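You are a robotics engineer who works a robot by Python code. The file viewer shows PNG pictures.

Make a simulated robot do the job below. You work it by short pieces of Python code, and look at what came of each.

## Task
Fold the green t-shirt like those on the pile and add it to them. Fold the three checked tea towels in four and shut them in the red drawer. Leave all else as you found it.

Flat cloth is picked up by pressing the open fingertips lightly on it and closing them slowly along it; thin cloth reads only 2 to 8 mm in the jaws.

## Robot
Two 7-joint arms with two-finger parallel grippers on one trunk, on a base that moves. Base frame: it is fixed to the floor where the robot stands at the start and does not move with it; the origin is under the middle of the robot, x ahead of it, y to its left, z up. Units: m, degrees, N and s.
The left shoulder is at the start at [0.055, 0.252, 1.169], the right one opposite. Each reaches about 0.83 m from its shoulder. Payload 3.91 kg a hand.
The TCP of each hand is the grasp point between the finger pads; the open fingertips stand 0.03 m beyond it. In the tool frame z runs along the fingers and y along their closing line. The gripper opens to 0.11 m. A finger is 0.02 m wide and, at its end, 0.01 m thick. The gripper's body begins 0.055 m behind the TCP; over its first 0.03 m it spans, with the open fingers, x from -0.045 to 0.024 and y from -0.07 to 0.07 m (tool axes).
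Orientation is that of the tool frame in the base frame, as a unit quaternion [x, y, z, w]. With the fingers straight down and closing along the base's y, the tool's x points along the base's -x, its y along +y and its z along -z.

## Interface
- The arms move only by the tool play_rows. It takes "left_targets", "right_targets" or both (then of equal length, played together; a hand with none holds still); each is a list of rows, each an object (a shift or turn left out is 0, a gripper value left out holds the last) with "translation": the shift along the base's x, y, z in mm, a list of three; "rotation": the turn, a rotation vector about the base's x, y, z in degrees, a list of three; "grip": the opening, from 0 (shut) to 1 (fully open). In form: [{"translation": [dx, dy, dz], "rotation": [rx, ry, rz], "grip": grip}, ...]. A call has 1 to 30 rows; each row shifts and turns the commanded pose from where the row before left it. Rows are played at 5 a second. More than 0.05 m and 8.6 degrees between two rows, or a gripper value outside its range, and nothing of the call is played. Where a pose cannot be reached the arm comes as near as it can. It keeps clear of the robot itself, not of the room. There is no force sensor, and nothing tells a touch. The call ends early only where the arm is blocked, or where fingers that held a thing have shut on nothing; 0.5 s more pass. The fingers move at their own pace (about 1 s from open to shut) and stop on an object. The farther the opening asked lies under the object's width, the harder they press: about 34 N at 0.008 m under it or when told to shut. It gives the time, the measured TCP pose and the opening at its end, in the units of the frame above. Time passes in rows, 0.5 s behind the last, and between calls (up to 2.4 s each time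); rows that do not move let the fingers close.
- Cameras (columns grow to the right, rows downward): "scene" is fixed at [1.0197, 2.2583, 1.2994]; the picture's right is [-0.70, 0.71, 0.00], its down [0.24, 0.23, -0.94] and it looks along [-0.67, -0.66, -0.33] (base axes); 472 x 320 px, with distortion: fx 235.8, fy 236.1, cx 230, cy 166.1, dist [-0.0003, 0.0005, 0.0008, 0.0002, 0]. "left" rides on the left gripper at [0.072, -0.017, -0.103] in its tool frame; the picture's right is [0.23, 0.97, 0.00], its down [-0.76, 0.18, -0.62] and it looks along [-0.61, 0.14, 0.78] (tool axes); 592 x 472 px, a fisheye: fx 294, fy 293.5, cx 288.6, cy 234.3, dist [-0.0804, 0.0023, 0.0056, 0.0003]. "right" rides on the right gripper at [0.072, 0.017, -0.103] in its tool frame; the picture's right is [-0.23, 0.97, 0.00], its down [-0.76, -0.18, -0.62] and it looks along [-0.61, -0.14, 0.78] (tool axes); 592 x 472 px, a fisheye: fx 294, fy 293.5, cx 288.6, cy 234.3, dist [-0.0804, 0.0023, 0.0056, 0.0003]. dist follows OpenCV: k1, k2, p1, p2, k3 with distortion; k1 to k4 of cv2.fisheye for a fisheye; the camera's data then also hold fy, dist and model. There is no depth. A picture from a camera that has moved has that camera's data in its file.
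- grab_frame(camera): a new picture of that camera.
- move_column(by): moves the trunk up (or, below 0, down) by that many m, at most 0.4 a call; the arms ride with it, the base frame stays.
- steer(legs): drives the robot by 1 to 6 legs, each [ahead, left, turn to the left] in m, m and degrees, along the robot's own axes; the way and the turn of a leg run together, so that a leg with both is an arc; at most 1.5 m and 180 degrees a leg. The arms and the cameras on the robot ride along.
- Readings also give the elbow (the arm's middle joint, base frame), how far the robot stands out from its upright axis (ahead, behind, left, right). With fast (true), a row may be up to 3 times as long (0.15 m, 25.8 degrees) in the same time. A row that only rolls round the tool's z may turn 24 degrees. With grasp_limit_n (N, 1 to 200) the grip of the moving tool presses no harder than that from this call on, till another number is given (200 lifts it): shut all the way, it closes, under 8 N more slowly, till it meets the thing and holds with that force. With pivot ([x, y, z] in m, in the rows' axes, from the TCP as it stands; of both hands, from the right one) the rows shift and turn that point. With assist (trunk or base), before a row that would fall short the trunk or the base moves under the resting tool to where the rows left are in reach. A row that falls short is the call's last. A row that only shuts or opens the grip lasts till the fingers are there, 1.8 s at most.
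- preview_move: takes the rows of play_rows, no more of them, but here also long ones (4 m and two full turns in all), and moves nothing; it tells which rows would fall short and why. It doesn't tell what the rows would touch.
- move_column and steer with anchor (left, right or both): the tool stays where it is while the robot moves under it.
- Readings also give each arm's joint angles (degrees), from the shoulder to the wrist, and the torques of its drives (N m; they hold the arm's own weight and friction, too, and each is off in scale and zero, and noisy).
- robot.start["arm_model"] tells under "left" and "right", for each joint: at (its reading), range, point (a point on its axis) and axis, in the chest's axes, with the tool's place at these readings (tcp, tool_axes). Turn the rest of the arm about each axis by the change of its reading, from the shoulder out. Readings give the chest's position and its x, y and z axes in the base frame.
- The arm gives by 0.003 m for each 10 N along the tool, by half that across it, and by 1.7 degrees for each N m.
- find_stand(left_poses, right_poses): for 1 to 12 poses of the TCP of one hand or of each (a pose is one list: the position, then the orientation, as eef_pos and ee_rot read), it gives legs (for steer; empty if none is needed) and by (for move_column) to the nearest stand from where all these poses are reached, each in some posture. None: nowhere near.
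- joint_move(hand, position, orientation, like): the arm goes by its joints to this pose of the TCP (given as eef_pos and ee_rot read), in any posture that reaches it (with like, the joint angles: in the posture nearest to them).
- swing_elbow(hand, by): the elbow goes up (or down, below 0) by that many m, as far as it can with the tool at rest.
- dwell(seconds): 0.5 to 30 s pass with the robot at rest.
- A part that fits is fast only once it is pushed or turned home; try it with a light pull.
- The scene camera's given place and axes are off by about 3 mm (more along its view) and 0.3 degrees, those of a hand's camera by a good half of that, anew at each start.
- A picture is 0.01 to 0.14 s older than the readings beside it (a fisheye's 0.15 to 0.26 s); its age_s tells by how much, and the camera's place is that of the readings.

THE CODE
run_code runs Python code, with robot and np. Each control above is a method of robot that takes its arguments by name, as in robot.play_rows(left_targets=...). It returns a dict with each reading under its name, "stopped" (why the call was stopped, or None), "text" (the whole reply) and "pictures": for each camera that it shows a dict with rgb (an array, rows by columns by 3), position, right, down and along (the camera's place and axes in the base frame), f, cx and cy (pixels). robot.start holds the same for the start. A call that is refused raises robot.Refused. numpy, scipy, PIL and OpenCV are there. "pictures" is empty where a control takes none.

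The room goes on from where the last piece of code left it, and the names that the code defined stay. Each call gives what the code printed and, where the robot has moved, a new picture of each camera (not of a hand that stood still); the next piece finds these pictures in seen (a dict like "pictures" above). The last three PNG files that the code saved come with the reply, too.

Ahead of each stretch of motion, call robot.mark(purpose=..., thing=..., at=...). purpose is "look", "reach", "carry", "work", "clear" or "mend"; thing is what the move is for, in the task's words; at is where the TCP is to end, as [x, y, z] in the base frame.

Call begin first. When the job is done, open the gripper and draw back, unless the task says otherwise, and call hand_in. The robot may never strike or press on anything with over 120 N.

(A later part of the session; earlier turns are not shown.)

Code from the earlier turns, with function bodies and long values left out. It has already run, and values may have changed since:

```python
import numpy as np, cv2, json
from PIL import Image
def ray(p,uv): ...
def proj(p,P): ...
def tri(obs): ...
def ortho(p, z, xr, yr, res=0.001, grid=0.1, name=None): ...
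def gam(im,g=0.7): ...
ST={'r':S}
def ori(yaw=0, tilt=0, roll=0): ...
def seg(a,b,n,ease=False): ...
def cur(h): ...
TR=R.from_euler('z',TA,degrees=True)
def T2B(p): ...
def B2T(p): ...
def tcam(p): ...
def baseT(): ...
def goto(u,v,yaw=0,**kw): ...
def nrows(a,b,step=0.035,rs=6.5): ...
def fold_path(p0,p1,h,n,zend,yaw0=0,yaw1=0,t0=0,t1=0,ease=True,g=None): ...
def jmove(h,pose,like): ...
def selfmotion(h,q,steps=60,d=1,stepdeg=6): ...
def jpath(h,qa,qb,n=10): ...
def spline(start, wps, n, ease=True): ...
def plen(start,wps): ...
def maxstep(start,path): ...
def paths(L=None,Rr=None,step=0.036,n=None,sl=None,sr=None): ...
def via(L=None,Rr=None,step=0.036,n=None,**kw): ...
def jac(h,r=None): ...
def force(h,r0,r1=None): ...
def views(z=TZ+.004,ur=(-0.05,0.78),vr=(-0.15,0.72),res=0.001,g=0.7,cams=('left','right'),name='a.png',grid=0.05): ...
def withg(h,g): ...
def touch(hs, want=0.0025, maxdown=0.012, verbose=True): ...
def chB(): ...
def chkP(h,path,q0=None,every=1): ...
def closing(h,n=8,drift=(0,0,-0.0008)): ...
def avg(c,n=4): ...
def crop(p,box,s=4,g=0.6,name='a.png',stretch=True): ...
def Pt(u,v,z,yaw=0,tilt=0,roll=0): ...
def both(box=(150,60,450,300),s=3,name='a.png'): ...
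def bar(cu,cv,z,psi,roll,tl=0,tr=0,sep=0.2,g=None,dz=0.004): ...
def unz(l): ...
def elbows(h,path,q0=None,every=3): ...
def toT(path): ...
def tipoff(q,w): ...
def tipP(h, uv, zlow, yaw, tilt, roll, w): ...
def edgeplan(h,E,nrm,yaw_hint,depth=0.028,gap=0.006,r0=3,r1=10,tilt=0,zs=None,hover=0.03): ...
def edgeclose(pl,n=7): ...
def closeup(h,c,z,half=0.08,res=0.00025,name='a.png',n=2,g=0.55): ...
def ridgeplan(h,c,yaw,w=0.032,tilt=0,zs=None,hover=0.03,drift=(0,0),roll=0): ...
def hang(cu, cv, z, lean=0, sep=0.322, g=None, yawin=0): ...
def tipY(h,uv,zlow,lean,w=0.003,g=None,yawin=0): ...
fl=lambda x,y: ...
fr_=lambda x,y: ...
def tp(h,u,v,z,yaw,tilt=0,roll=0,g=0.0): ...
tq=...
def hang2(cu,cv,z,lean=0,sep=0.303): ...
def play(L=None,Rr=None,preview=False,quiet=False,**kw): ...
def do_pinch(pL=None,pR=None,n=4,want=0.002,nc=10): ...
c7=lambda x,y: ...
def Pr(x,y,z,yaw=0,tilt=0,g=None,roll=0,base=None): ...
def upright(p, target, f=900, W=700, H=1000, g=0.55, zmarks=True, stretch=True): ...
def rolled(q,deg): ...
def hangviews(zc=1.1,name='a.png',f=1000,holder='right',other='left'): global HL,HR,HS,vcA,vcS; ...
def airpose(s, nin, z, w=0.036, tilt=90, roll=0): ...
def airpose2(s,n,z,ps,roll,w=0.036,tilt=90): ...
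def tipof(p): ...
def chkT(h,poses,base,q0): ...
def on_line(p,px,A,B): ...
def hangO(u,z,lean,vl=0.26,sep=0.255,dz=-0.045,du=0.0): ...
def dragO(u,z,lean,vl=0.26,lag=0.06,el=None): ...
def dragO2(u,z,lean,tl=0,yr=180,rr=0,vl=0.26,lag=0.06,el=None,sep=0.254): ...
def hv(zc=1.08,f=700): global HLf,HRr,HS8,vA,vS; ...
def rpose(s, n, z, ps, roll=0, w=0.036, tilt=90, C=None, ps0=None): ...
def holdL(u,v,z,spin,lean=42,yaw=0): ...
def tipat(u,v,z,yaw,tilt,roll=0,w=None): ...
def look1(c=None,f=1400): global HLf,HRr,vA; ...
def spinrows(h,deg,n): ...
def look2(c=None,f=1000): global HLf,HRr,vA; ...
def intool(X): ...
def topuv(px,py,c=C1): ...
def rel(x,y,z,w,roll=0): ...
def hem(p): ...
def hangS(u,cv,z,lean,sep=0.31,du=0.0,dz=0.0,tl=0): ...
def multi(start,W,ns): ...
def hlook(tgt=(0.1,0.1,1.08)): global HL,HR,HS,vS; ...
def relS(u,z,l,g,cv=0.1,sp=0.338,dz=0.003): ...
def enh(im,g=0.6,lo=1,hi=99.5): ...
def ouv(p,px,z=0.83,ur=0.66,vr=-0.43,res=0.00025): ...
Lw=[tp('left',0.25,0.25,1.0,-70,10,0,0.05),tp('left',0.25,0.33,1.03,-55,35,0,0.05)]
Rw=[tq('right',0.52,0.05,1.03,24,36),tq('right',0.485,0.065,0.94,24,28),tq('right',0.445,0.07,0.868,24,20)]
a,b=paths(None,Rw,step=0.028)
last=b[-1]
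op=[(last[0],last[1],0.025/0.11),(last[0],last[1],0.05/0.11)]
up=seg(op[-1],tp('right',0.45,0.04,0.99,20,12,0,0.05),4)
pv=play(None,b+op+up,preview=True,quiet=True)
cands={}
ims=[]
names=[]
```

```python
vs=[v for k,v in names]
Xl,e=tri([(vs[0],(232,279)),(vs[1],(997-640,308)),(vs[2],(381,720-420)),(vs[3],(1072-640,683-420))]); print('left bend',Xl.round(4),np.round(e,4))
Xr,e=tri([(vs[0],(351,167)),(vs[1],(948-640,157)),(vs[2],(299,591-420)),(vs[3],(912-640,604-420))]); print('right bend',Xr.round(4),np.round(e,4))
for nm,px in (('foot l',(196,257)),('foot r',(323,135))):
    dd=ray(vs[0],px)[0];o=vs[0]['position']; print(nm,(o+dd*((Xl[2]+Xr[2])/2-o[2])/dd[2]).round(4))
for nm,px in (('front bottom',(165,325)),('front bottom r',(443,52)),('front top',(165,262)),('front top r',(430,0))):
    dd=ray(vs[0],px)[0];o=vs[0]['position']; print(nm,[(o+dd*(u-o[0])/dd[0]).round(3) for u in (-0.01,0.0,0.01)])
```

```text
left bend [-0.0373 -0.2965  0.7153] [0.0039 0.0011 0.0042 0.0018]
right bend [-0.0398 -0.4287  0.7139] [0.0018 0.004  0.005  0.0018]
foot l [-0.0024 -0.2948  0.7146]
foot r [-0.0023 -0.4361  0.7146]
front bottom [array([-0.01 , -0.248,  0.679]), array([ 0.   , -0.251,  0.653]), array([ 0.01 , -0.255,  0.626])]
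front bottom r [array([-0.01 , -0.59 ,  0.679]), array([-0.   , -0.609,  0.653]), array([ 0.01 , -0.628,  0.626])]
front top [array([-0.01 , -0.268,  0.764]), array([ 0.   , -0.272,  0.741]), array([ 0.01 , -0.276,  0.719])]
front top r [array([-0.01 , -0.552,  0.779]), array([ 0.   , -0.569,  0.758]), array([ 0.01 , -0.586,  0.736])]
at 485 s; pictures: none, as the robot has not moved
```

```python
HB=np.array([-0.039,-0.363,0.7148])
def hpose(pull=0.0,lean=68,w=None,back=0.0,dz=0.0,hb=None):
    hb=HB if hb is None else hb
    q=ori(90,0,-lean); c=hb+np.array([-pull,0,dz])-q.apply([0,0,0.012+back]); return (T2B(c),TR*q,None if w is None else w/0.11)
qR=ST['r']['right_joint angles']
for base in [(-0.50,0.14,-45),(-0.56,0.12,-35),(-0.62,0.05,-30)]:
    print(base)
    chkT('right',[Pr(0.5,-0.1,1.0,45,15,base=base),hpose(0.1,50,dz=0.12),hpose(0),hpose(0.15),hpose(0.3),hpose(0.4)],base,qR)
```

```text
(-0.5, 0.14, -45)
right [-0.217 -0.284  1.   ] [115.  35. -90. 107.  85. -78.  28.] e=0.2mm 0.0deg elbow [-0.55 -0.4   1.18]
right [-0.148 -0.363  0.843] [ 104.   36. -112.   90.   44.  -17.  -45.] e=0.0mm 0.0deg elbow [-0.56 -0.4   1.11]
right [-0.05  -0.363  0.719] [ 76.   7. -90.  33.  20.  17. -45.] e=0.1mm 0.0deg elbow [-0.46 -0.27  0.97]
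right [-0.2   -0.363  0.719] [ 60.  36. -74.  75.  19.   6. -59.] e=0.3mm 0.0deg elbow [-0.64 -0.32  0.95]
right [-0.35  -0.363  0.719] [ 41.  55. -63.  92.  19.  12. -63.] e=0.1mm 0.0deg elbow [-0.77 -0.31  0.97]
right [-0.45  -0.363  0.719] [ 26.  66. -54.  95.  22.  22. -68.] e=0.0mm 0.0deg elbow [-0.83 -0.3   1.01]
(-0.56, 0.12, -35)
right [-0.208 -0.249  1.   ] [115.  35. -90. 107.  85. -78.  28.] e=0.2mm 0.0deg elbow [-0.52 -0.42  1.18]
right [-0.148 -0.363  0.843] [ 101.   41. -108.   92.   34.  -22.  -35.] e=0.1mm 0.0deg elbow [-0.56 -0.43  1.1 ]
right [-0.05  -0.363  0.719] [ 70.  12. -70.  36.  -3.  11. -36.] e=0.1mm 0.0deg elbow [-0.48 -0.29  0.95]
right [-0.2   -0.363  0.719] [ 49.  37. -58.  78.  -5.  -1. -40.] e=0.0mm 0.0deg elbow [-0.65 -0.34  0.92]
right [-0.35  -0.363  0.719] [ 21.  50. -37.  97.  -8.   5. -43.] e=0.2mm 0.0deg elbow [-0.79 -0.33  0.94]
right [-0.45  -0.363  0.719] [ -3.  54. -19. 101.  -8.  14. -47.] e=0.0mm 0.0deg elbow [-0.87 -0.3   0.97]
(-0.62, 0.05, -30)
right [-0.237 -0.287  1.   ] [115.  35. -90. 107.  85. -78.  28.] e=0.2mm 0.0deg elbow [-0.53 -0.48  1.18]
right [-0.148 -0.363  0.843] [ 100.   36. -107.   93.   26.  -31.  -22.] e=0.0mm 0.0deg elbow [-0.55 -0.48  1.1 ]
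right [-0.05  -0.363  0.719] [ 66.   4. -53.  34. -34.   5. -20.] e=0.2mm 0.0deg elbow [-0.49 -0.32  0.94]
right [-0.2   -0.363  0.719] [ 50.  33. -61.  81. -32. -12. -12.] e=0.0mm 0.0deg elbow [-0.66 -0.4   0.91]
right [-0.35  -0.363  0.719] [ 21.  46. -42. 102. -47.  -9.  -7.] e=0.0mm 0.0deg elbow [-0.8  -0.4   0.92]
right [-0.45  -0.363  0.719] [ -7.  41. -14. 109. -60.   5.  -5.] e=0.0mm 0.0deg elbow [-0.9  -0.32  0.93]
at 485 s; pictures: none, as the robot has not moved
```

```python
qL=ST['r']['left_joint angles']
for base in [(-0.31,0.25,-38),(-0.36,0.24,-33)]:
    print(base)
    chkT('right',[Pr(0.5,-0.1,1.0,45,15,base=base),hpose(0.08,40,dz=0.12),hpose(0,48),hpose(0.1,48),hpose(0.2,48),hpose(0.3,48),hpose(0.38,48)],base,qR)
    chkT('right',[Pr(0.5,-0.1,1.0,25,15,base=base),tp('right',0.058,0.101,0.80,0,12,0,0.055),tq('right',0.058,0.101,1.0,0,12)],base,qR)
    chkT('left',[tp('left',0.275,0.101,0.80,0,0,0,0.055),tq('left',0.275,0.101,1.0,0,0)],base,qL)
    chkT('left',[tp('left',0.275,0.101,0.90,-90,0,0,0.055),tp('left',0.275,0.101,0.80,-180,0,0,0.055)],base,qL)
```

```text
(-0.31, 0.25, -38)
right [ 0.022 -0.137  1.   ] [115.  35. -90. 107.  85. -78.  28.] e=0.2mm 0.0deg elbow [-0.3  -0.29  1.18]
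right [-0.127 -0.363  0.844] [ 103.   72. -109.  100.   92.  -23. -105.] e=0.0mm 0.0deg elbow [-0.51 -0.3   1.14]
right [-0.048 -0.363  0.723] [  73.   51.  -84.   73.  112.  -14. -138.] e=0.1mm 0.0deg elbow [-0.43 -0.28  1.02]
right [-0.148 -0.363  0.723] [  58.   64.  -72.   84.  122.  -14. -153.] e=0.1mm 0.0deg elbow [-0.52 -0.27  1.03]
right [-0.248 -0.363  0.723] [  21.   70.  -35.   89.  129.  -21. -169.] e=0.1mm 0.0deg elbow [-0.6  -0.23  1.04]
right [-0.348 -0.363  0.723] [  -8.   50.   15.   88.  106.  -46. -169.] e=0.2mm 0.1deg elbow [-0.65 -0.13  0.98]
right [-0.428 -0.363  0.723] [  -4.   30.   41.   88.   84.  -75. -169.] e=8.8mm 4.8deg elbow [-0.62 -0.06  0.91]
right [ 0.022 -0.137  1.   ] [117.  33. -91. 108.  81. -80.  51.] e=0.2mm 0.0deg elbow [-0.29 -0.29  1.18]
right [0.052 0.101 0.831] [ 101.   -1. -104.   97.   64.  -73.   66.] e=0.0mm 0.0deg elbow [-0.15 -0.15  1.09]
right [0.052 0.101 1.031] [118.   0. -86. 103.  85. -88.  65.] e=0.1mm 0.0deg elbow [-0.15 -0.16  1.2 ]
left [0.275 0.101 0.83 ] [102.  39. -98.  83.  83. -74.  84.] e=0.0mm 0.0deg elbow [0.22 0.39 1.11]
left [0.275 0.101 1.03 ] [120.  41. -91.  89.  95. -94.  85.] e=0.1mm 0.0deg elbow [0.22 0.4  1.2 ]
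left [0.275 0.101 0.93 ] [113.  41. -97.  89.  90. -82.  -4.] e=0.2mm 0.0deg elbow [0.22 0.4  1.16]
left [0.275 0.101 0.83 ] [ 104.   38. -102.   83.   85.  -72.  -96.] e=0.0mm 0.0deg elbow [0.22 0.39 1.12]
(-0.36, 0.24, -33)
right [ 0.005 -0.116  1.   ] [115.  35. -90. 107.  85. -78.  28.] e=0.2mm 0.0deg elbow [-0.3  -0.3   1.18]
right [-0.127 -0.363  0.844] [ 104.   72. -110.  101.   83.  -22.  -93.] e=0.1mm 0.0deg elbow [-0.52 -0.33  1.14]
right [-0.048 -0.363  0.723] [ 100.   46. -132.   73.   76.   11.  -74.] e=0.2mm 0.1deg elbow [-0.38 -0.32  1.09]
right [-0.148 -0.363  0.723] [  97.   61. -129.   86.   76.   12.  -85.] e=0.1mm 0.0deg elbow [-0.47 -0.33  1.1 ]
right [-0.248 -0.363  0.723] [  99.   73. -137.   92.   66.   18.  -82.] e=0.1mm 0.1deg elbow [-0.53 -0.32  1.12]
right [-0.348 -0.363  0.723] [ 101.   84. -144.   93.   51.   26.  -75.] e=0.0mm 0.0deg elbow [-0.59 -0.3   1.13]
right [-0.428 -0.363  0.723] [  96.   91. -144.   90.   42.   34.  -72.] e=0.0mm 0.0deg elbow [-0.63 -0.28  1.14]
right [ 0.005 -0.116  1.   ] [117.  33. -91. 108.  81. -80.  51.] e=0.2mm 0.0deg elbow [-0.29 -0.29  1.18]
right [0.052 0.101 0.831] [ 101.   -2. -103.   89.   66.  -72.   63.] e=0.0mm 0.0deg elbow [-0.16 -0.14  1.09]
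right [0.052 0.101 1.031] [118.  -0. -86.  94.  84. -88.  62.] e=0.1mm 0.0deg elbow [-0.16 -0.16  1.2 ]
left [0.275 0.101 0.83 ] [102.  29. -97.  64.  86. -74.  70.] e=0.1mm 0.0deg elbow [0.15 0.37 1.11]
left [0.275 0.101 1.03 ] [120.  32. -92.  71.  95. -93.  72.] e=0.1mm 0.0deg elbow [0.15 0.38 1.2 ]
left [0.275 0.101 0.93 ] [113.  32. -98.  71.  92. -82. -18.] e=0.2mm 0.0deg elbow [0.15 0.38 1.16]
left [0.275 0.101 0.83 ] [ 104.   28. -100.   64.   88.  -73. -110.] e=0.1mm 0.0deg elbow [0.15 0.37 1.11]
at 485 s; pictures: none, as the robot has not moved
```

```python
base=(-0.36,0.24,-33)
w,q=None,None
chkT('right',[Pr(0.5,-0.1,1.0,45,15,base=base),hpose(0.06,28,dz=0.12),hpose(0,34),hpose(0.1,34),hpose(0.2,34),hpose(0.3,34),hpose(0.38,34)],base,qR)
robot.mark(purpose='reach',thing='red drawer',at=[float(x) for x in hpose(0,34)[0]])
goto(*base)
print(tipof(cur('left')),tipof(cur('right')))
W=[tp('right',-0.05,-0.25,0.97,35,8,-10,0.04),hpose(0.05,30,w=0.034,dz=0.125)]
a,b=paths(None,W,step=0.04)
pv=play(None,b,preview=True,quiet=True)
if 'every row' in pv['text']:
    play(None,b)
    D1=tcam(avg('right',4))
    im,vD1=upright(D1,HB,f=700,W=900,H=700,zmarks=False); 
    for X in (Xl,Xr): cv2.circle(im,tuple(int(x) for x in proj(vD1,X)[0]),5,(0,255,0),1)
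    Image.fromarray(im).save('a.png')
```

```text
right [ 0.005 -0.116  1.   ] [115.  35. -90. 107.  85. -78.  28.] e=0.2mm 0.0deg elbow [-0.3  -0.3   1.18]
right [-0.105 -0.363  0.845] [ 102.   65. -102.   96.   82.  -40.  -90.] e=0.1mm 0.0deg elbow [-0.48 -0.33  1.13]
right [-0.046 -0.363  0.725] [  89.   49. -103.   73.   89.  -21. -101.] e=0.1mm 0.0deg elbow [-0.4  -0.31  1.06]
right [-0.146 -0.363  0.725] [  87.   63. -107.   88.   82.  -16.  -97.] e=0.0mm 0.0deg elbow [-0.48 -0.32  1.08]
right [-0.246 -0.363  0.725] [  84.   77. -110.   96.   91.  -10. -111.] e=0.2mm 0.1deg elbow [-0.55 -0.31  1.11]
right [-0.346 -0.363  0.725] [  58.   88.  -90.   99.  142.   -9. -169.] e=0.2mm 0.1deg elbow [-0.61 -0.29  1.13]
right [-0.426 -0.363  0.725] [ 113.  101. -144.  101.  133.  -15. -169.] e=9.6mm 2.7deg elbow [-0.67 -0.25  1.15]
t=487.9 stopped=None base=[0.267, 0.1519, -45.9] chest=[0.293, 0.1253, 1.1772]
 left p=[0.7959 0.1408 1.0607] w=0.0501 q=[120.9, 98.4, -87.3, 127.9, 110.5, -67.1, -27.3] elbow=[0.712, 0.534, 1.1678] err=[0. 0. 0.]
 right p=[ 0.7159 -0.2175  1.0219] w=0.0504 q=[117.9, -0.9, -89.9, 64.7, 85.3, -83.5, 46.5] elbow=[0.3809, -0.2771, 1.195] err=[0. 0. 0.]
baseT [ -0.3688   0.2402 -33.3   ]
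[0.1503 0.3277 1.0361] [ 0.156  -0.0238  0.9926]
PREVIEW every row is in reach
t=491.7 stopped=None base=[0.2669, 0.1522, -45.9] chest=[0.293, 0.125, 1.1761]
 left p=[0.7958 0.1405 1.0612] w=0.0501 q=[121.0, 98.4, -87.0, 127.9, 110.6, -67.3, -27.2] elbow=[0.712, 0.5342, 1.1672] err=[-0.1 -0.3  0.5]
 right p=[ 0.4026 -0.4967  0.8494] w=0.0342 q=[99.8, 64.0, -98.3, 94.9, 82.4, -39.9, -90.6] elbow=[0.036, -0.3829, 1.1232] err=[-0.  -0.2 -0.8]
at 492 s; pictures: scene, right, left, a.png
```

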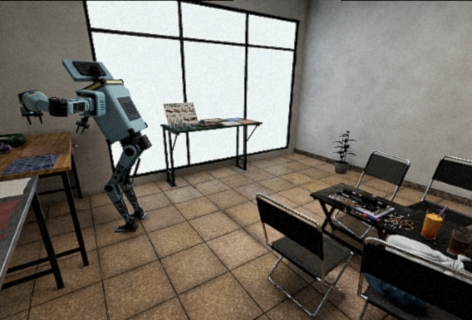

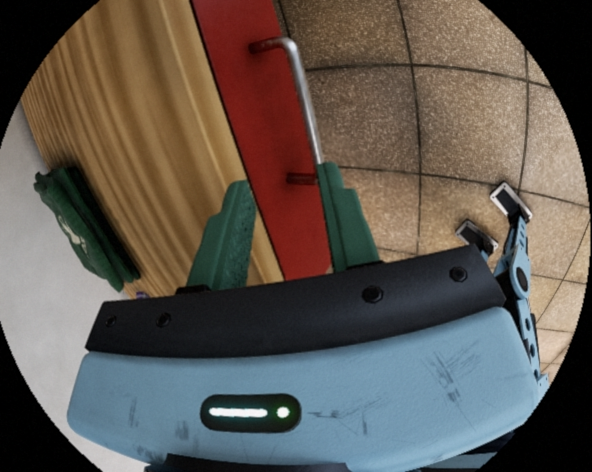

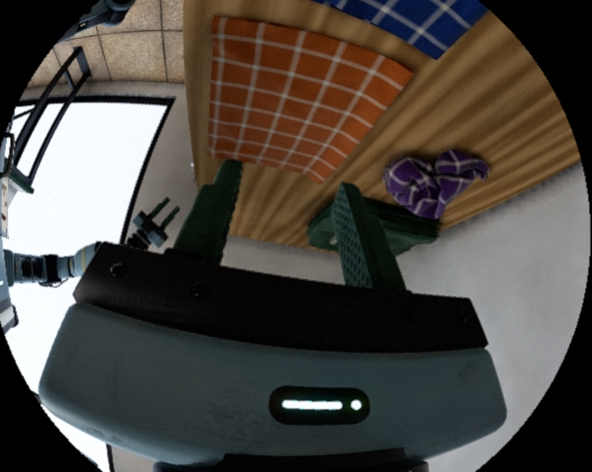

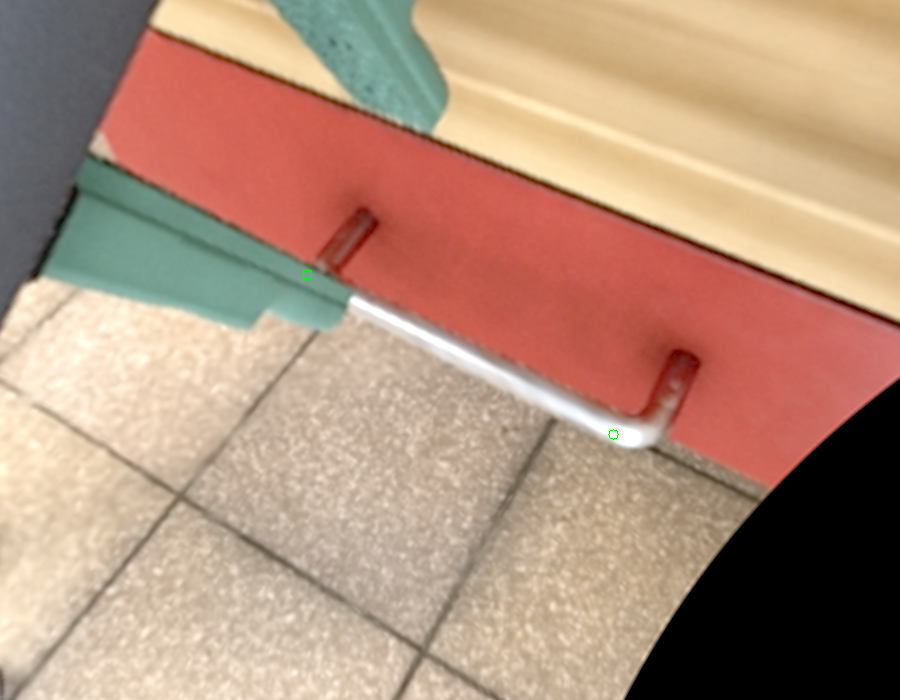

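```python
HB[1]=-0.368
via(None,[hpose(0,33,w=0.032,back=0.05)],n=4)
D2=tcam(avg('right',4))
im,vD2=upright(D2,HB,f=600,W=900,H=700,zmarks=False)
for X in (Xl,Xr): cv2.circle(im,tuple(int(x) for x in proj(vD2,X)[0]),5,(0,255,0),1)
Image.fromarray(im).save('a.png')
```

```text
t=492.9 stopped=None base=[0.2669, 0.1522, -45.9] chest=[0.2932, 0.125, 1.1761]
 left p=[0.7959 0.1405 1.0607] w=0.0501 q=[121.0, 98.4, -87.1, 127.9, 110.6, -67.3, -27.2] elbow=[0.712, 0.5342, 1.1672] err=[ 0.  -0.3  0. ]
 right p=[ 0.4236 -0.5063  0.7659] w=0.0312 q=[89.7, 55.6, -97.8, 81.7, 83.4, -28.3, -96.4] elbow=[0.0752, -0.382, 1.078] err=[ 0.4 -0.  -0.9]
at 493 s; pictures: scene, right, a.png
```

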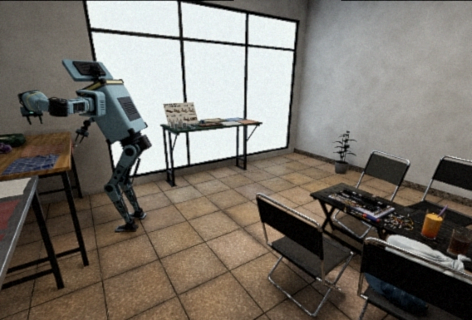

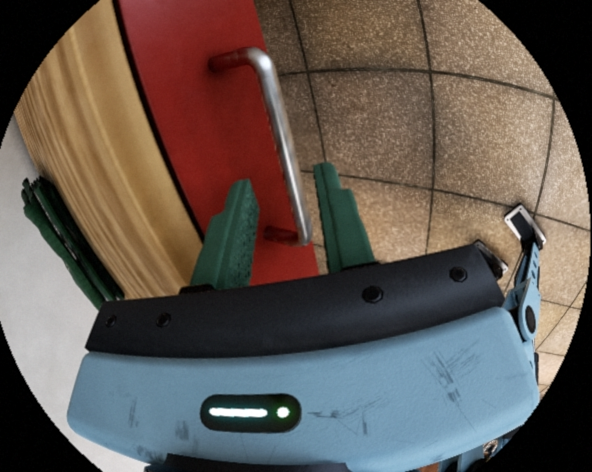

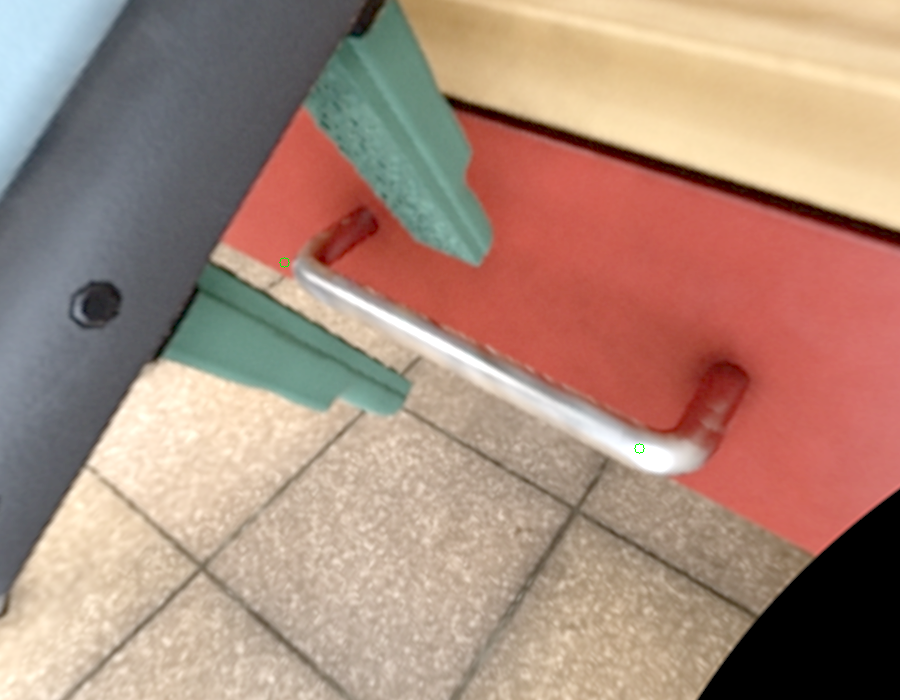

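```python
for nm,a_,b_ in (('foot r',(684,360),(726,377)),('foot l',(366,217),(364,219)),('bend r',(640,432),(676,453))):
    X,e=tri([(vD1,a_),(vD2,b_)]); print(nm,X.round(4),np.round(e,4))
def plane_of(vc,p1,p2):
    n=np.cross(ray(vc,p1)[0],ray(vc,p2)[0]); n/=np.linalg.norm(n); return n,n@vc['position']
n1,d1=plane_of(vD1,(365,306),(590,420)); n2,d2=plane_of(vD2,(335,287),(610,434))
X=np.linalg.solve(np.array([n1,n2,[0,1,0]]),[d1,d2,-0.368]); print('bar',X.round(4),np.degrees(np.arccos(abs(n1@n2))))
```

```text
foot r [ 0.0088 -0.4393  0.7044] [0.0003 0.0003]
foot l [ 0.0049 -0.2954  0.7101] [0.0005 0.0005]
bend r [-0.0306 -0.4365  0.7077] [0.0003 0.0003]
bar [-0.0393 -0.368   0.7158] 8.867860793224068
at 493 s; pictures: none, as the robot has not moved
```

```python
HB=np.array([-0.0372,-0.368,0.7135])
rows=seg(cur('right'),hpose(0,33,w=0.027),4)
r=play(None,rows+[withg_ for withg_ in [(rows[-1][0],rows[-1][1],0.0)]])
r0=ST['r']
print('width',r0['right_width'],force('right',r0))
if 0.006<r0['right_width']<0.016:
    robot.mark(purpose='work',thing='red drawer',at=[float(x) for x in hpose(0.3,30)[0]])
    P_=spline(cur('right'),[hpose(0.20,31)],11)
    pv=play(None,P_,preview=True,quiet=True)
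    if 'every row' in pv['text']:
        play(None,P_); print(force('right',r0))
        D3=tcam(avg('right',3)); DL=tcam(avg('left',3))
        Image.fromarray(np.hstack([gam(D3['rgb'],.6),gam(DL['rgb'],.6)])).save('a.png')
```

```text
t=494.6 stopped=None base=[0.2669, 0.1522, -45.9] chest=[0.2926, 0.125, 1.1771]
 left p=[0.7957 0.1405 1.0607] w=0.0501 q=[120.9, 98.4, -87.3, 127.9, 110.5, -67.1, -27.3] elbow=[0.712, 0.534, 1.168] err=[-0.2 -0.3  0. ]
 right p=[ 0.4504 -0.5126  0.7226] w=0.0117 q=[85.9, 46.9, -97.6, 69.2, 89.7, -25.3, -103.7] elbow=[0.118, -0.3759, 1.051] err=[-1.1 -0.  -1. ]
width 0.0117 (array([0., 0., 0.]), array([0., 0., 0., 0., 0., 0., 0.]))
PREVIEW every row is in reach
t=497.2 stopped=None base=[0.2669, 0.1522, -45.9] chest=[0.2927, 0.1251, 1.1776]
 left p=[0.796  0.1406 1.0606] w=0.0501 q=[120.8, 98.4, -87.4, 127.9, 110.5, -67.0, -27.3] elbow=[0.7121, 0.5341, 1.1688] err=[ 0.1 -0.2 -0.1]
 right p=[ 0.259  -0.4687  0.7229] w=0.0117 q=[79.3, 74.9, -101.4, 94.4, 86.6, -16.0, -107.3] elbow=[-0.036, -0.348, 1.0999] err=[ 2.3  0.3 -0.9]
(array([-16.1,   2.5,   2.4]), array([-9.34,  6.77, -1.8 , -1.24, -0.18, -1.01,  0.03]))
at 497 s; pictures: scene, right, a.png
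```

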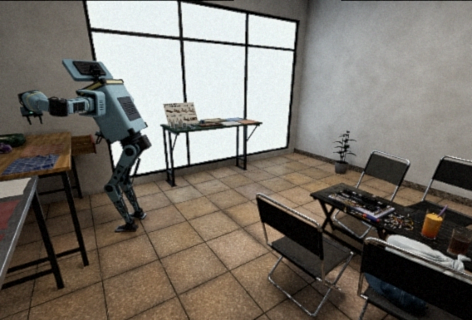

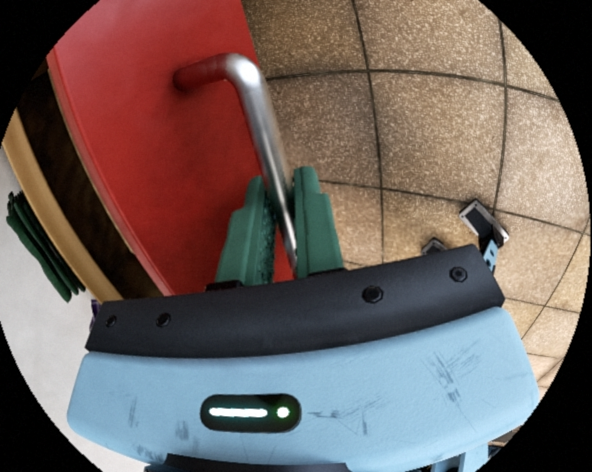

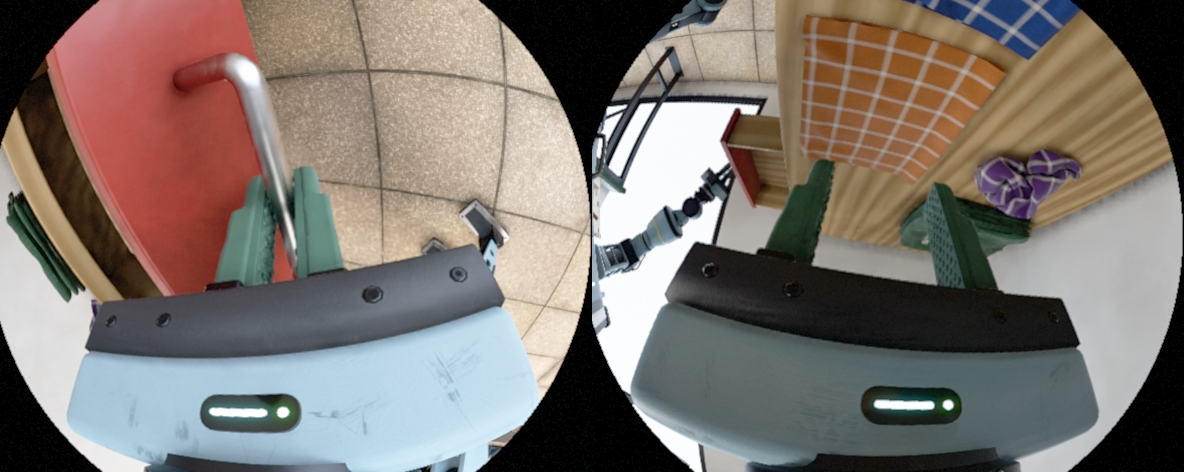

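```python
HS=tcam(avg('scene',20)); s_,vS=upright(HS,[0.1,-0.12,0.70],f=3000,W=1000,H=450,g=0.45,zmarks=False)
for u in (-0.2,0,0.2,0.4):
    x,y=proj(vS,[u,-0.12,0.64])[0]; cv2.putText(s_,'%.1f'%u,(int(x)-10,int(y)+20),0,0.5,(0,255,0),1); cv2.circle(s_,(int(x),int(y)),3,(0,255,0),1)
DL=tcam(avg('left',6)); l_,vDL=upright(DL,[-0.1,-0.35,0.70],f=1500,W=1000,H=600,g=0.55,zmarks=False)
Image.fromarray(np.vstack([s_,l_])).save('a.png')
```

```text
at 497 s; pictures: a.png
```

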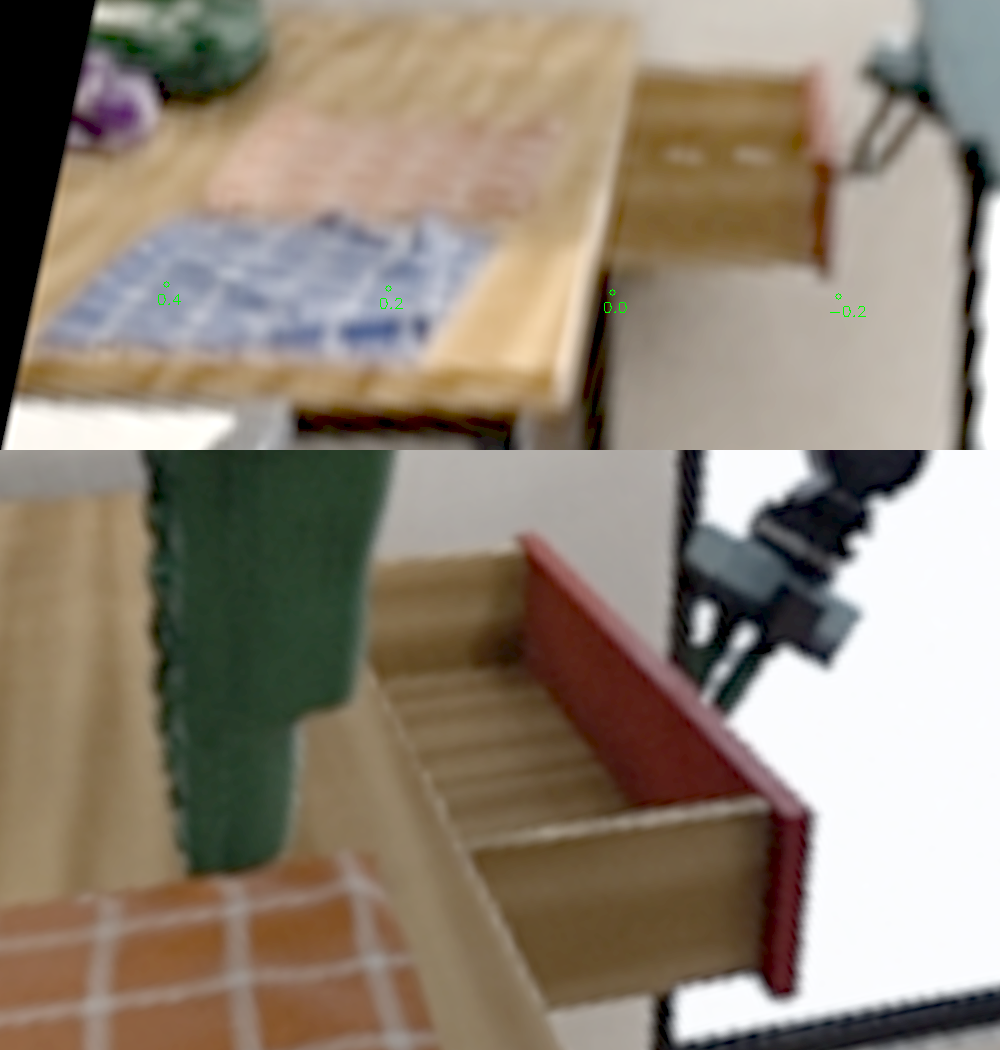

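```python
pull=0.20
while pull<0.355:
    nxt=min(pull+(0.05 if pull<0.22 else 0.027),0.36)
    rows=seg(cur('right'),hpose(nxt,31-(nxt-0.2)*35),3 if pull<0.22 else 2)
    r=play(None,rows,quiet=True)
    e=(B2T(r['right_eef_pos'])-B2T(rows[-1][0]))*1000; pull=nxt
    print(round(pull,3),e.round(1),r['right_width'],r['stopped'],r['right_joint angles'])
    if e[0]>5.5 or r['stopped']: break
print(force('right',r0))
```

```text
0.25 [ 2.1  1.2 -1. ] 0.0117 None [76.6, 80.6, -101.5, 97.3, 91.9, -15.2, -115.0]
0.277 [ 2.5  1.2 -0.7] 0.0117 None [74.7, 83.5, -101.2, 98.2, 97.2, -14.9, -121.7]
0.304 [ 2.4  1.5 -0.5] 0.0117 None [72.6, 86.3, -101.1, 99.0, 102.8, -13.9, -128.7]
0.331 [ 2.6  1.6 -0.7] 0.0117 None [70.8, 88.9, -101.2, 99.6, 108.2, -13.6, -135.3]
0.358 [ 2.9  1.6 -0.6] 0.0117 None [69.2, 91.2, -101.8, 99.7, 116.5, -13.1, -144.9]
(array([-24.3,   3.3,   6.5]), array([-14.49,  10.88,  -2.71,  -3.59,  -0.33,  -0.64,   0.03]))
at 501 s; pictures: scene, right
```

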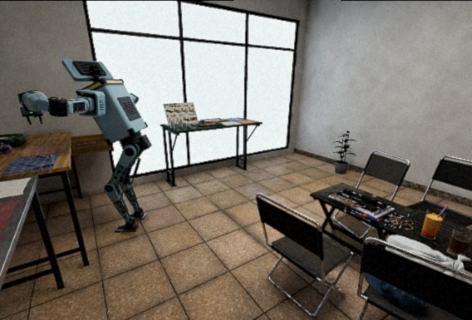

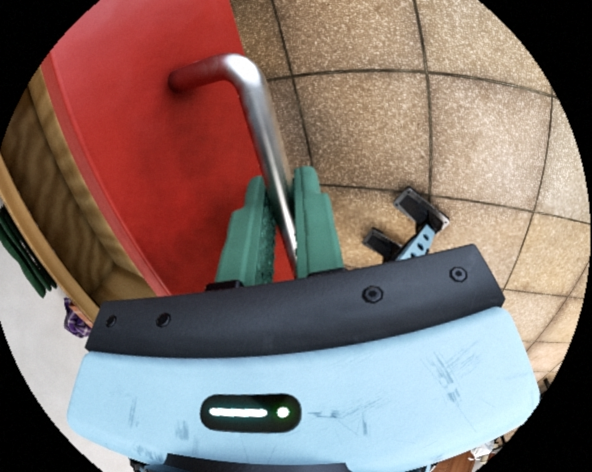

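```python
PULL=0.358; ln=31-(PULL-0.2)*35
rows=[hpose(PULL-0.003,ln,w=0.027),hpose(PULL-0.003,ln,w=0.03,back=0.012),hpose(PULL-0.003,ln,w=0.03,back=0.045)]
robot.mark(purpose='clear',thing='red drawer',at=[float(x) for x in rows[-1][0]])
Rw1=[tp('right',-0.385,-0.36,0.86,80,0,-16,0.04),tp('right',-0.27,-0.30,0.99,48,5,-5,0.05)]
b=spline(rows[-1],Rw1,9)
pv=play(None,rows+b,preview=True,quiet=True)
if 'every row' in pv['text']:
    play(None,rows+b)
    D4=tcam(avg('right',4))
    Image.fromarray(np.hstack([gam(ortho(D4,z,(-0.42,0.08),(-0.70,-0.04),0.0008,0.05),0.6) for z in (0.75,0.675)])).save('a.png')
```

```text
PREVIEW every row is in reach
t=504.9 stopped=None base=[0.2669, 0.1522, -45.9] chest=[0.2931, 0.1251, 1.176]
 left p=[0.7959 0.1406 1.0607] w=0.0501 q=[120.9, 98.4, -87.0, 127.9, 110.6, -67.3, -27.2] elbow=[0.7122, 0.5341, 1.1669] err=[ 0.  -0.2  0. ]
 right p=[ 0.2421 -0.3973  1.0227] w=0.0486 q=[82.8, 86.5, -49.8, 126.0, 93.5, -91.5, -42.4] elbow=[-0.0791, -0.3279, 1.163] err=[ 0.2 -1.  -1. ]
at 505 s; pictures: scene, right, a.png
```

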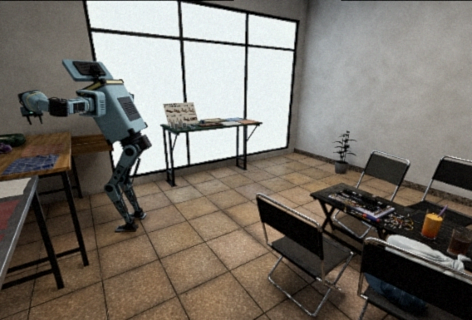

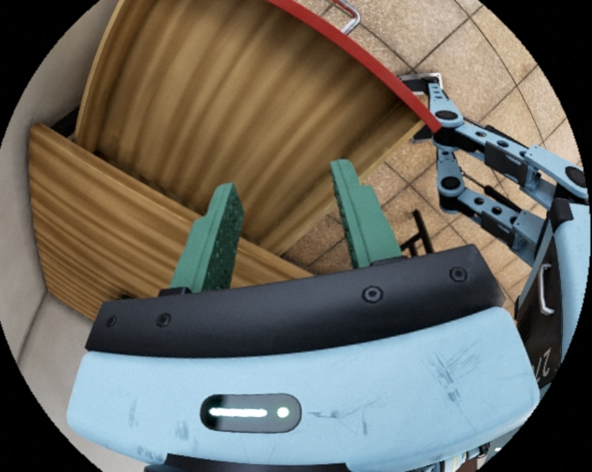

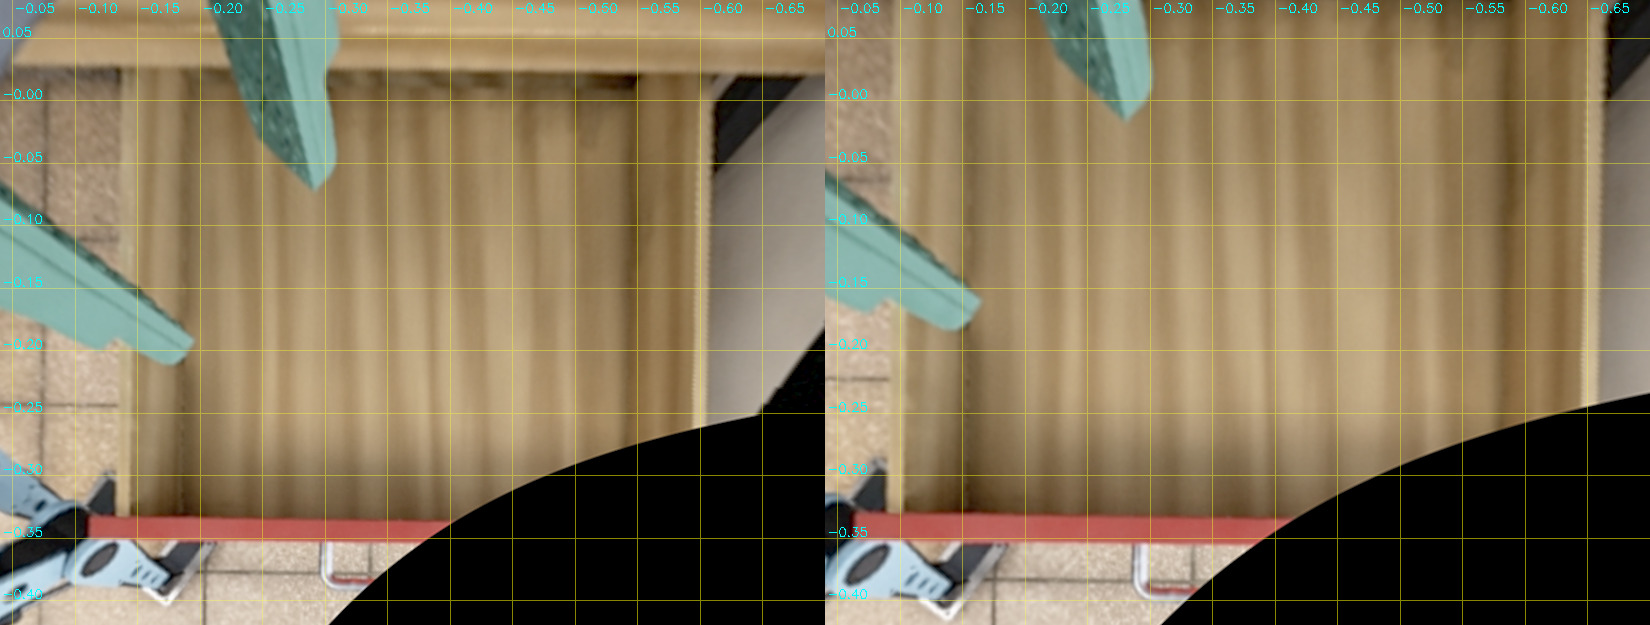

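```python
hR=tp('right',0.060,0.101,0.87,0,12,0,0.06); hL=tp('left',0.277,0.101,0.88,0,0,0,0.06)
Rw=[tp('right',-0.10,-0.10,0.97,22,9,0,0.056),hR]; Lw=[tp('left',0.24,0.22,0.98,-40,14,0,0.056),hL]
a,b=paths(Lw,Rw,step=0.04); print(len(a)); elbows('right',b,every=4); elbows('left',a,every=4)
pv=play(a,b,preview=True,quiet=True)
if 'every row' in pv['text']:
    robot.mark(purpose='reach',thing='orange tea towel',at=[float(x) for x in tp('right',0.060,0.101,0.80,0,12,0,0.06)[0]])
    play(a,b)
    OL=tcam(avg('left',3)); OR=tcam(avg('right',3))
    Image.fromarray(np.hstack([gam(ortho(c,0.805,(-0.02,0.36),(-0.14,0.34),0.0006,0.05),0.6) for c in (OL,OR)])).save('a.png')
```

```text
14
right 1 [-0.258 -0.282  1.023] [ 84.  82. -49. 127.  93. -94. -35.] 0.0mm elbow [-0.583 -0.311  1.152]
right 5 [-0.159 -0.167  1.012] [  89.   54.  -55.  130.   86. -103.    6.] 0.0mm elbow [-0.432 -0.326  1.095]
right 9 [-0.044 -0.026  0.977] [  91.   23.  -67.  117.   70. -104.   38.] 0.0mm elbow [-0.268 -0.252  1.059]
right 13 [0.041 0.084 0.913] [ 89.   1. -76.  95.  56. -97.  51.] 0.0mm elbow [-0.192 -0.148  1.033]
right 14 [0.054 0.101 0.901] [ 88.  -3. -77.  91.  54. -96.  53.] 0.0mm elbow [-0.184 -0.129  1.031]
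left 1 [0.158 0.337 1.06 ] [121.  96. -87. 127. 108. -68. -21.] 0.0mm elbow [-0.005  0.703  1.169]
left 5 [0.205 0.279 1.039] [119.  78. -88. 121.  91. -74.  17.] 0.0mm elbow [0.072 0.634 1.179]
left 9 [0.247 0.193 0.992] [117.  54. -92. 101.  84. -83.  52.] 0.0mm elbow [0.138 0.51  1.179]
left 13 [0.274 0.114 0.922] [110.  34. -94.  73.  88. -83.  69.] 0.0mm elbow [0.149 0.397 1.148]
left 14 [0.277 0.101 0.91 ] [109.  31. -94.  68.  89. -82.  70.] 0.0mm elbow [0.146 0.378 1.141]
PREVIEW every row is in reach
t=508.5 stopped=None base=[0.2669, 0.1522, -45.9] chest=[0.2927, 0.1254, 1.1777]
 left p=[ 0.8668 -0.1248  0.9098] w=0.0591 q=[108.1, 30.7, -93.4, 67.4, 88.1, -82.8, 70.1] elbow=[0.7989, 0.1731, 1.1401] err=[-0.1  0.1 -0.2]
 right p=[ 0.6489 -0.0773  0.9003] w=0.0606 q=[90.8, -1.8, -80.8, 90.8, 57.1, -92.7, 54.7] elbow=[0.3679, -0.2559, 1.0471] err=[-0.1 -1.1 -1.1]
at 509 s; pictures: scene, right, left, a.png
```

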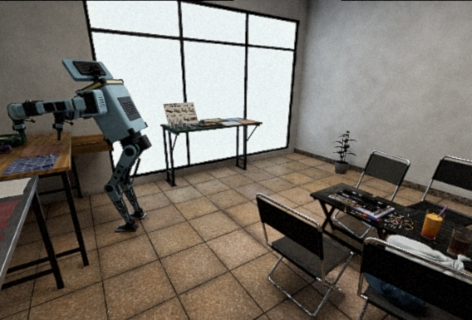

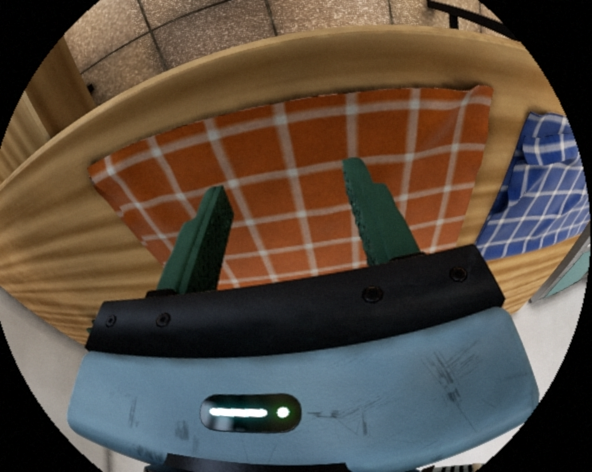

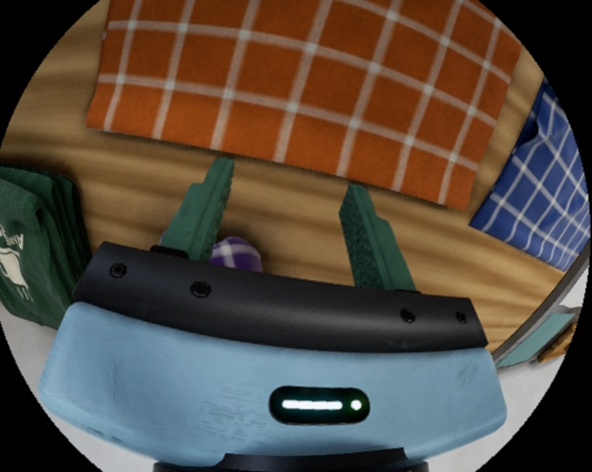

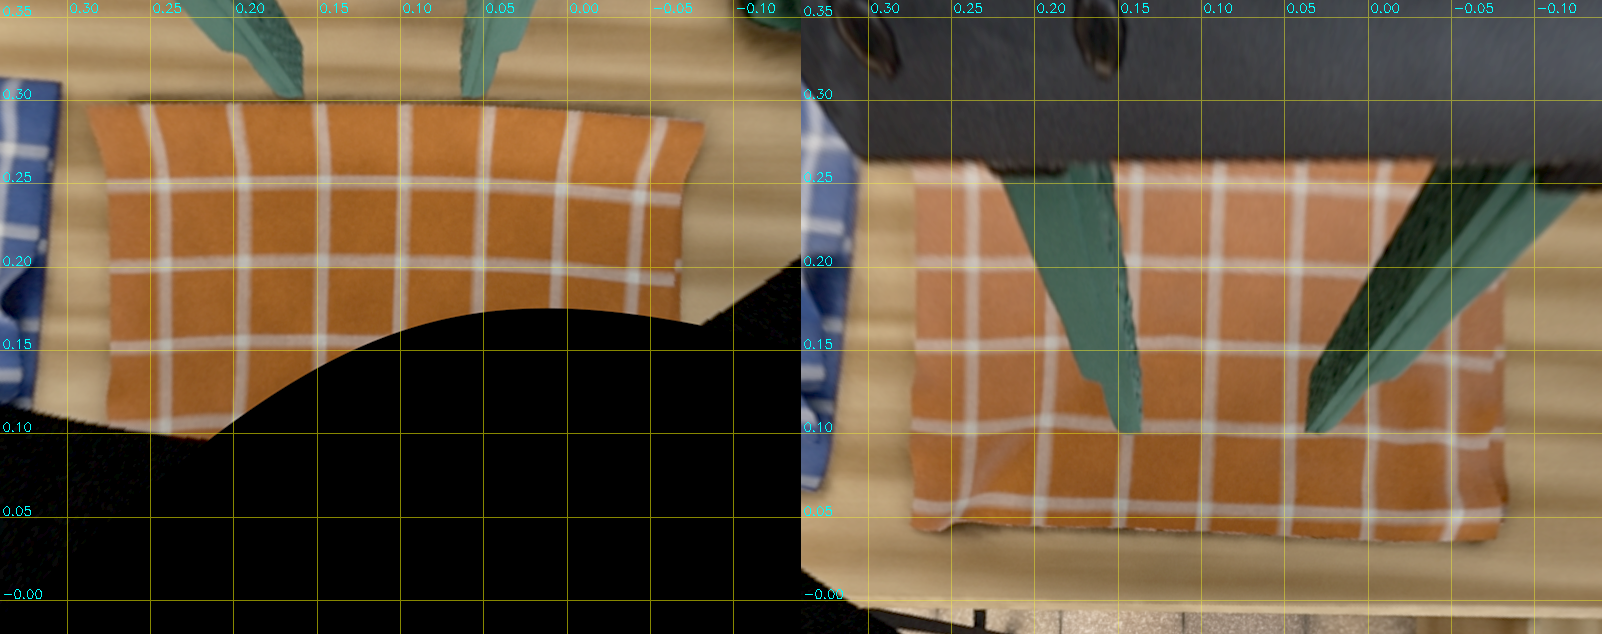

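```python
S=avg('scene',8); Lc=avg('left',4); Rc_=avg('right',4)
Image.fromarray(cv2.resize(gam(S['rgb'],0.8),None,fx=3,fy=3,interpolation=cv2.INTER_CUBIC)).save('c.png')
Image.fromarray(np.hstack([gam(Lc['rgb'],0.7),gam(Rc_['rgb'],0.7)])).save('b.png')
Image.fromarray(np.hstack([gam(ortho(tcam(p),0.806,(-0.05,0.45),(-0.2,0.4),0.001,0.05),0.7) for p in (Lc,Rc_)])).save('a.png')
for h in('left','right'): print(h,tipof(cur(h)),ST['r'][h+'_joint angles'],ST['r'].get(h+'_gripper'))
print(ST['r'].keys()); print(baseT())
```

```text
left [0.277 0.101 0.88 ] [108.1, 30.7, -93.4, 67.4, 88.1, -82.8, 70.1] None
right [0.06   0.101  0.8721] [90.8, -1.8, -80.8, 90.8, 57.1, -92.7, 54.7] None
dict_keys(['stopped', 'text', 'clock', 'left_eef_pos', 'left_ee_rot', 'left_width', 'left_joint angles', 'left_joint torques', 'left_elbow', 'right_eef_pos', 'right_ee_rot', 'right_width', 'right_joint angles', 'right_joint torques', 'right_elbow', "left joints allow a turn about the tool's z of", "right joints allow a turn about the tool's z of", 'trunk travel left (down, up)', 'robot x, y, heading', 'stands out', 'chest position', 'chest axes', 'pictures'])
[ -0.369    0.2405 -33.3   ]
at 509 s; pictures: c.png, b.png, a.png
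```

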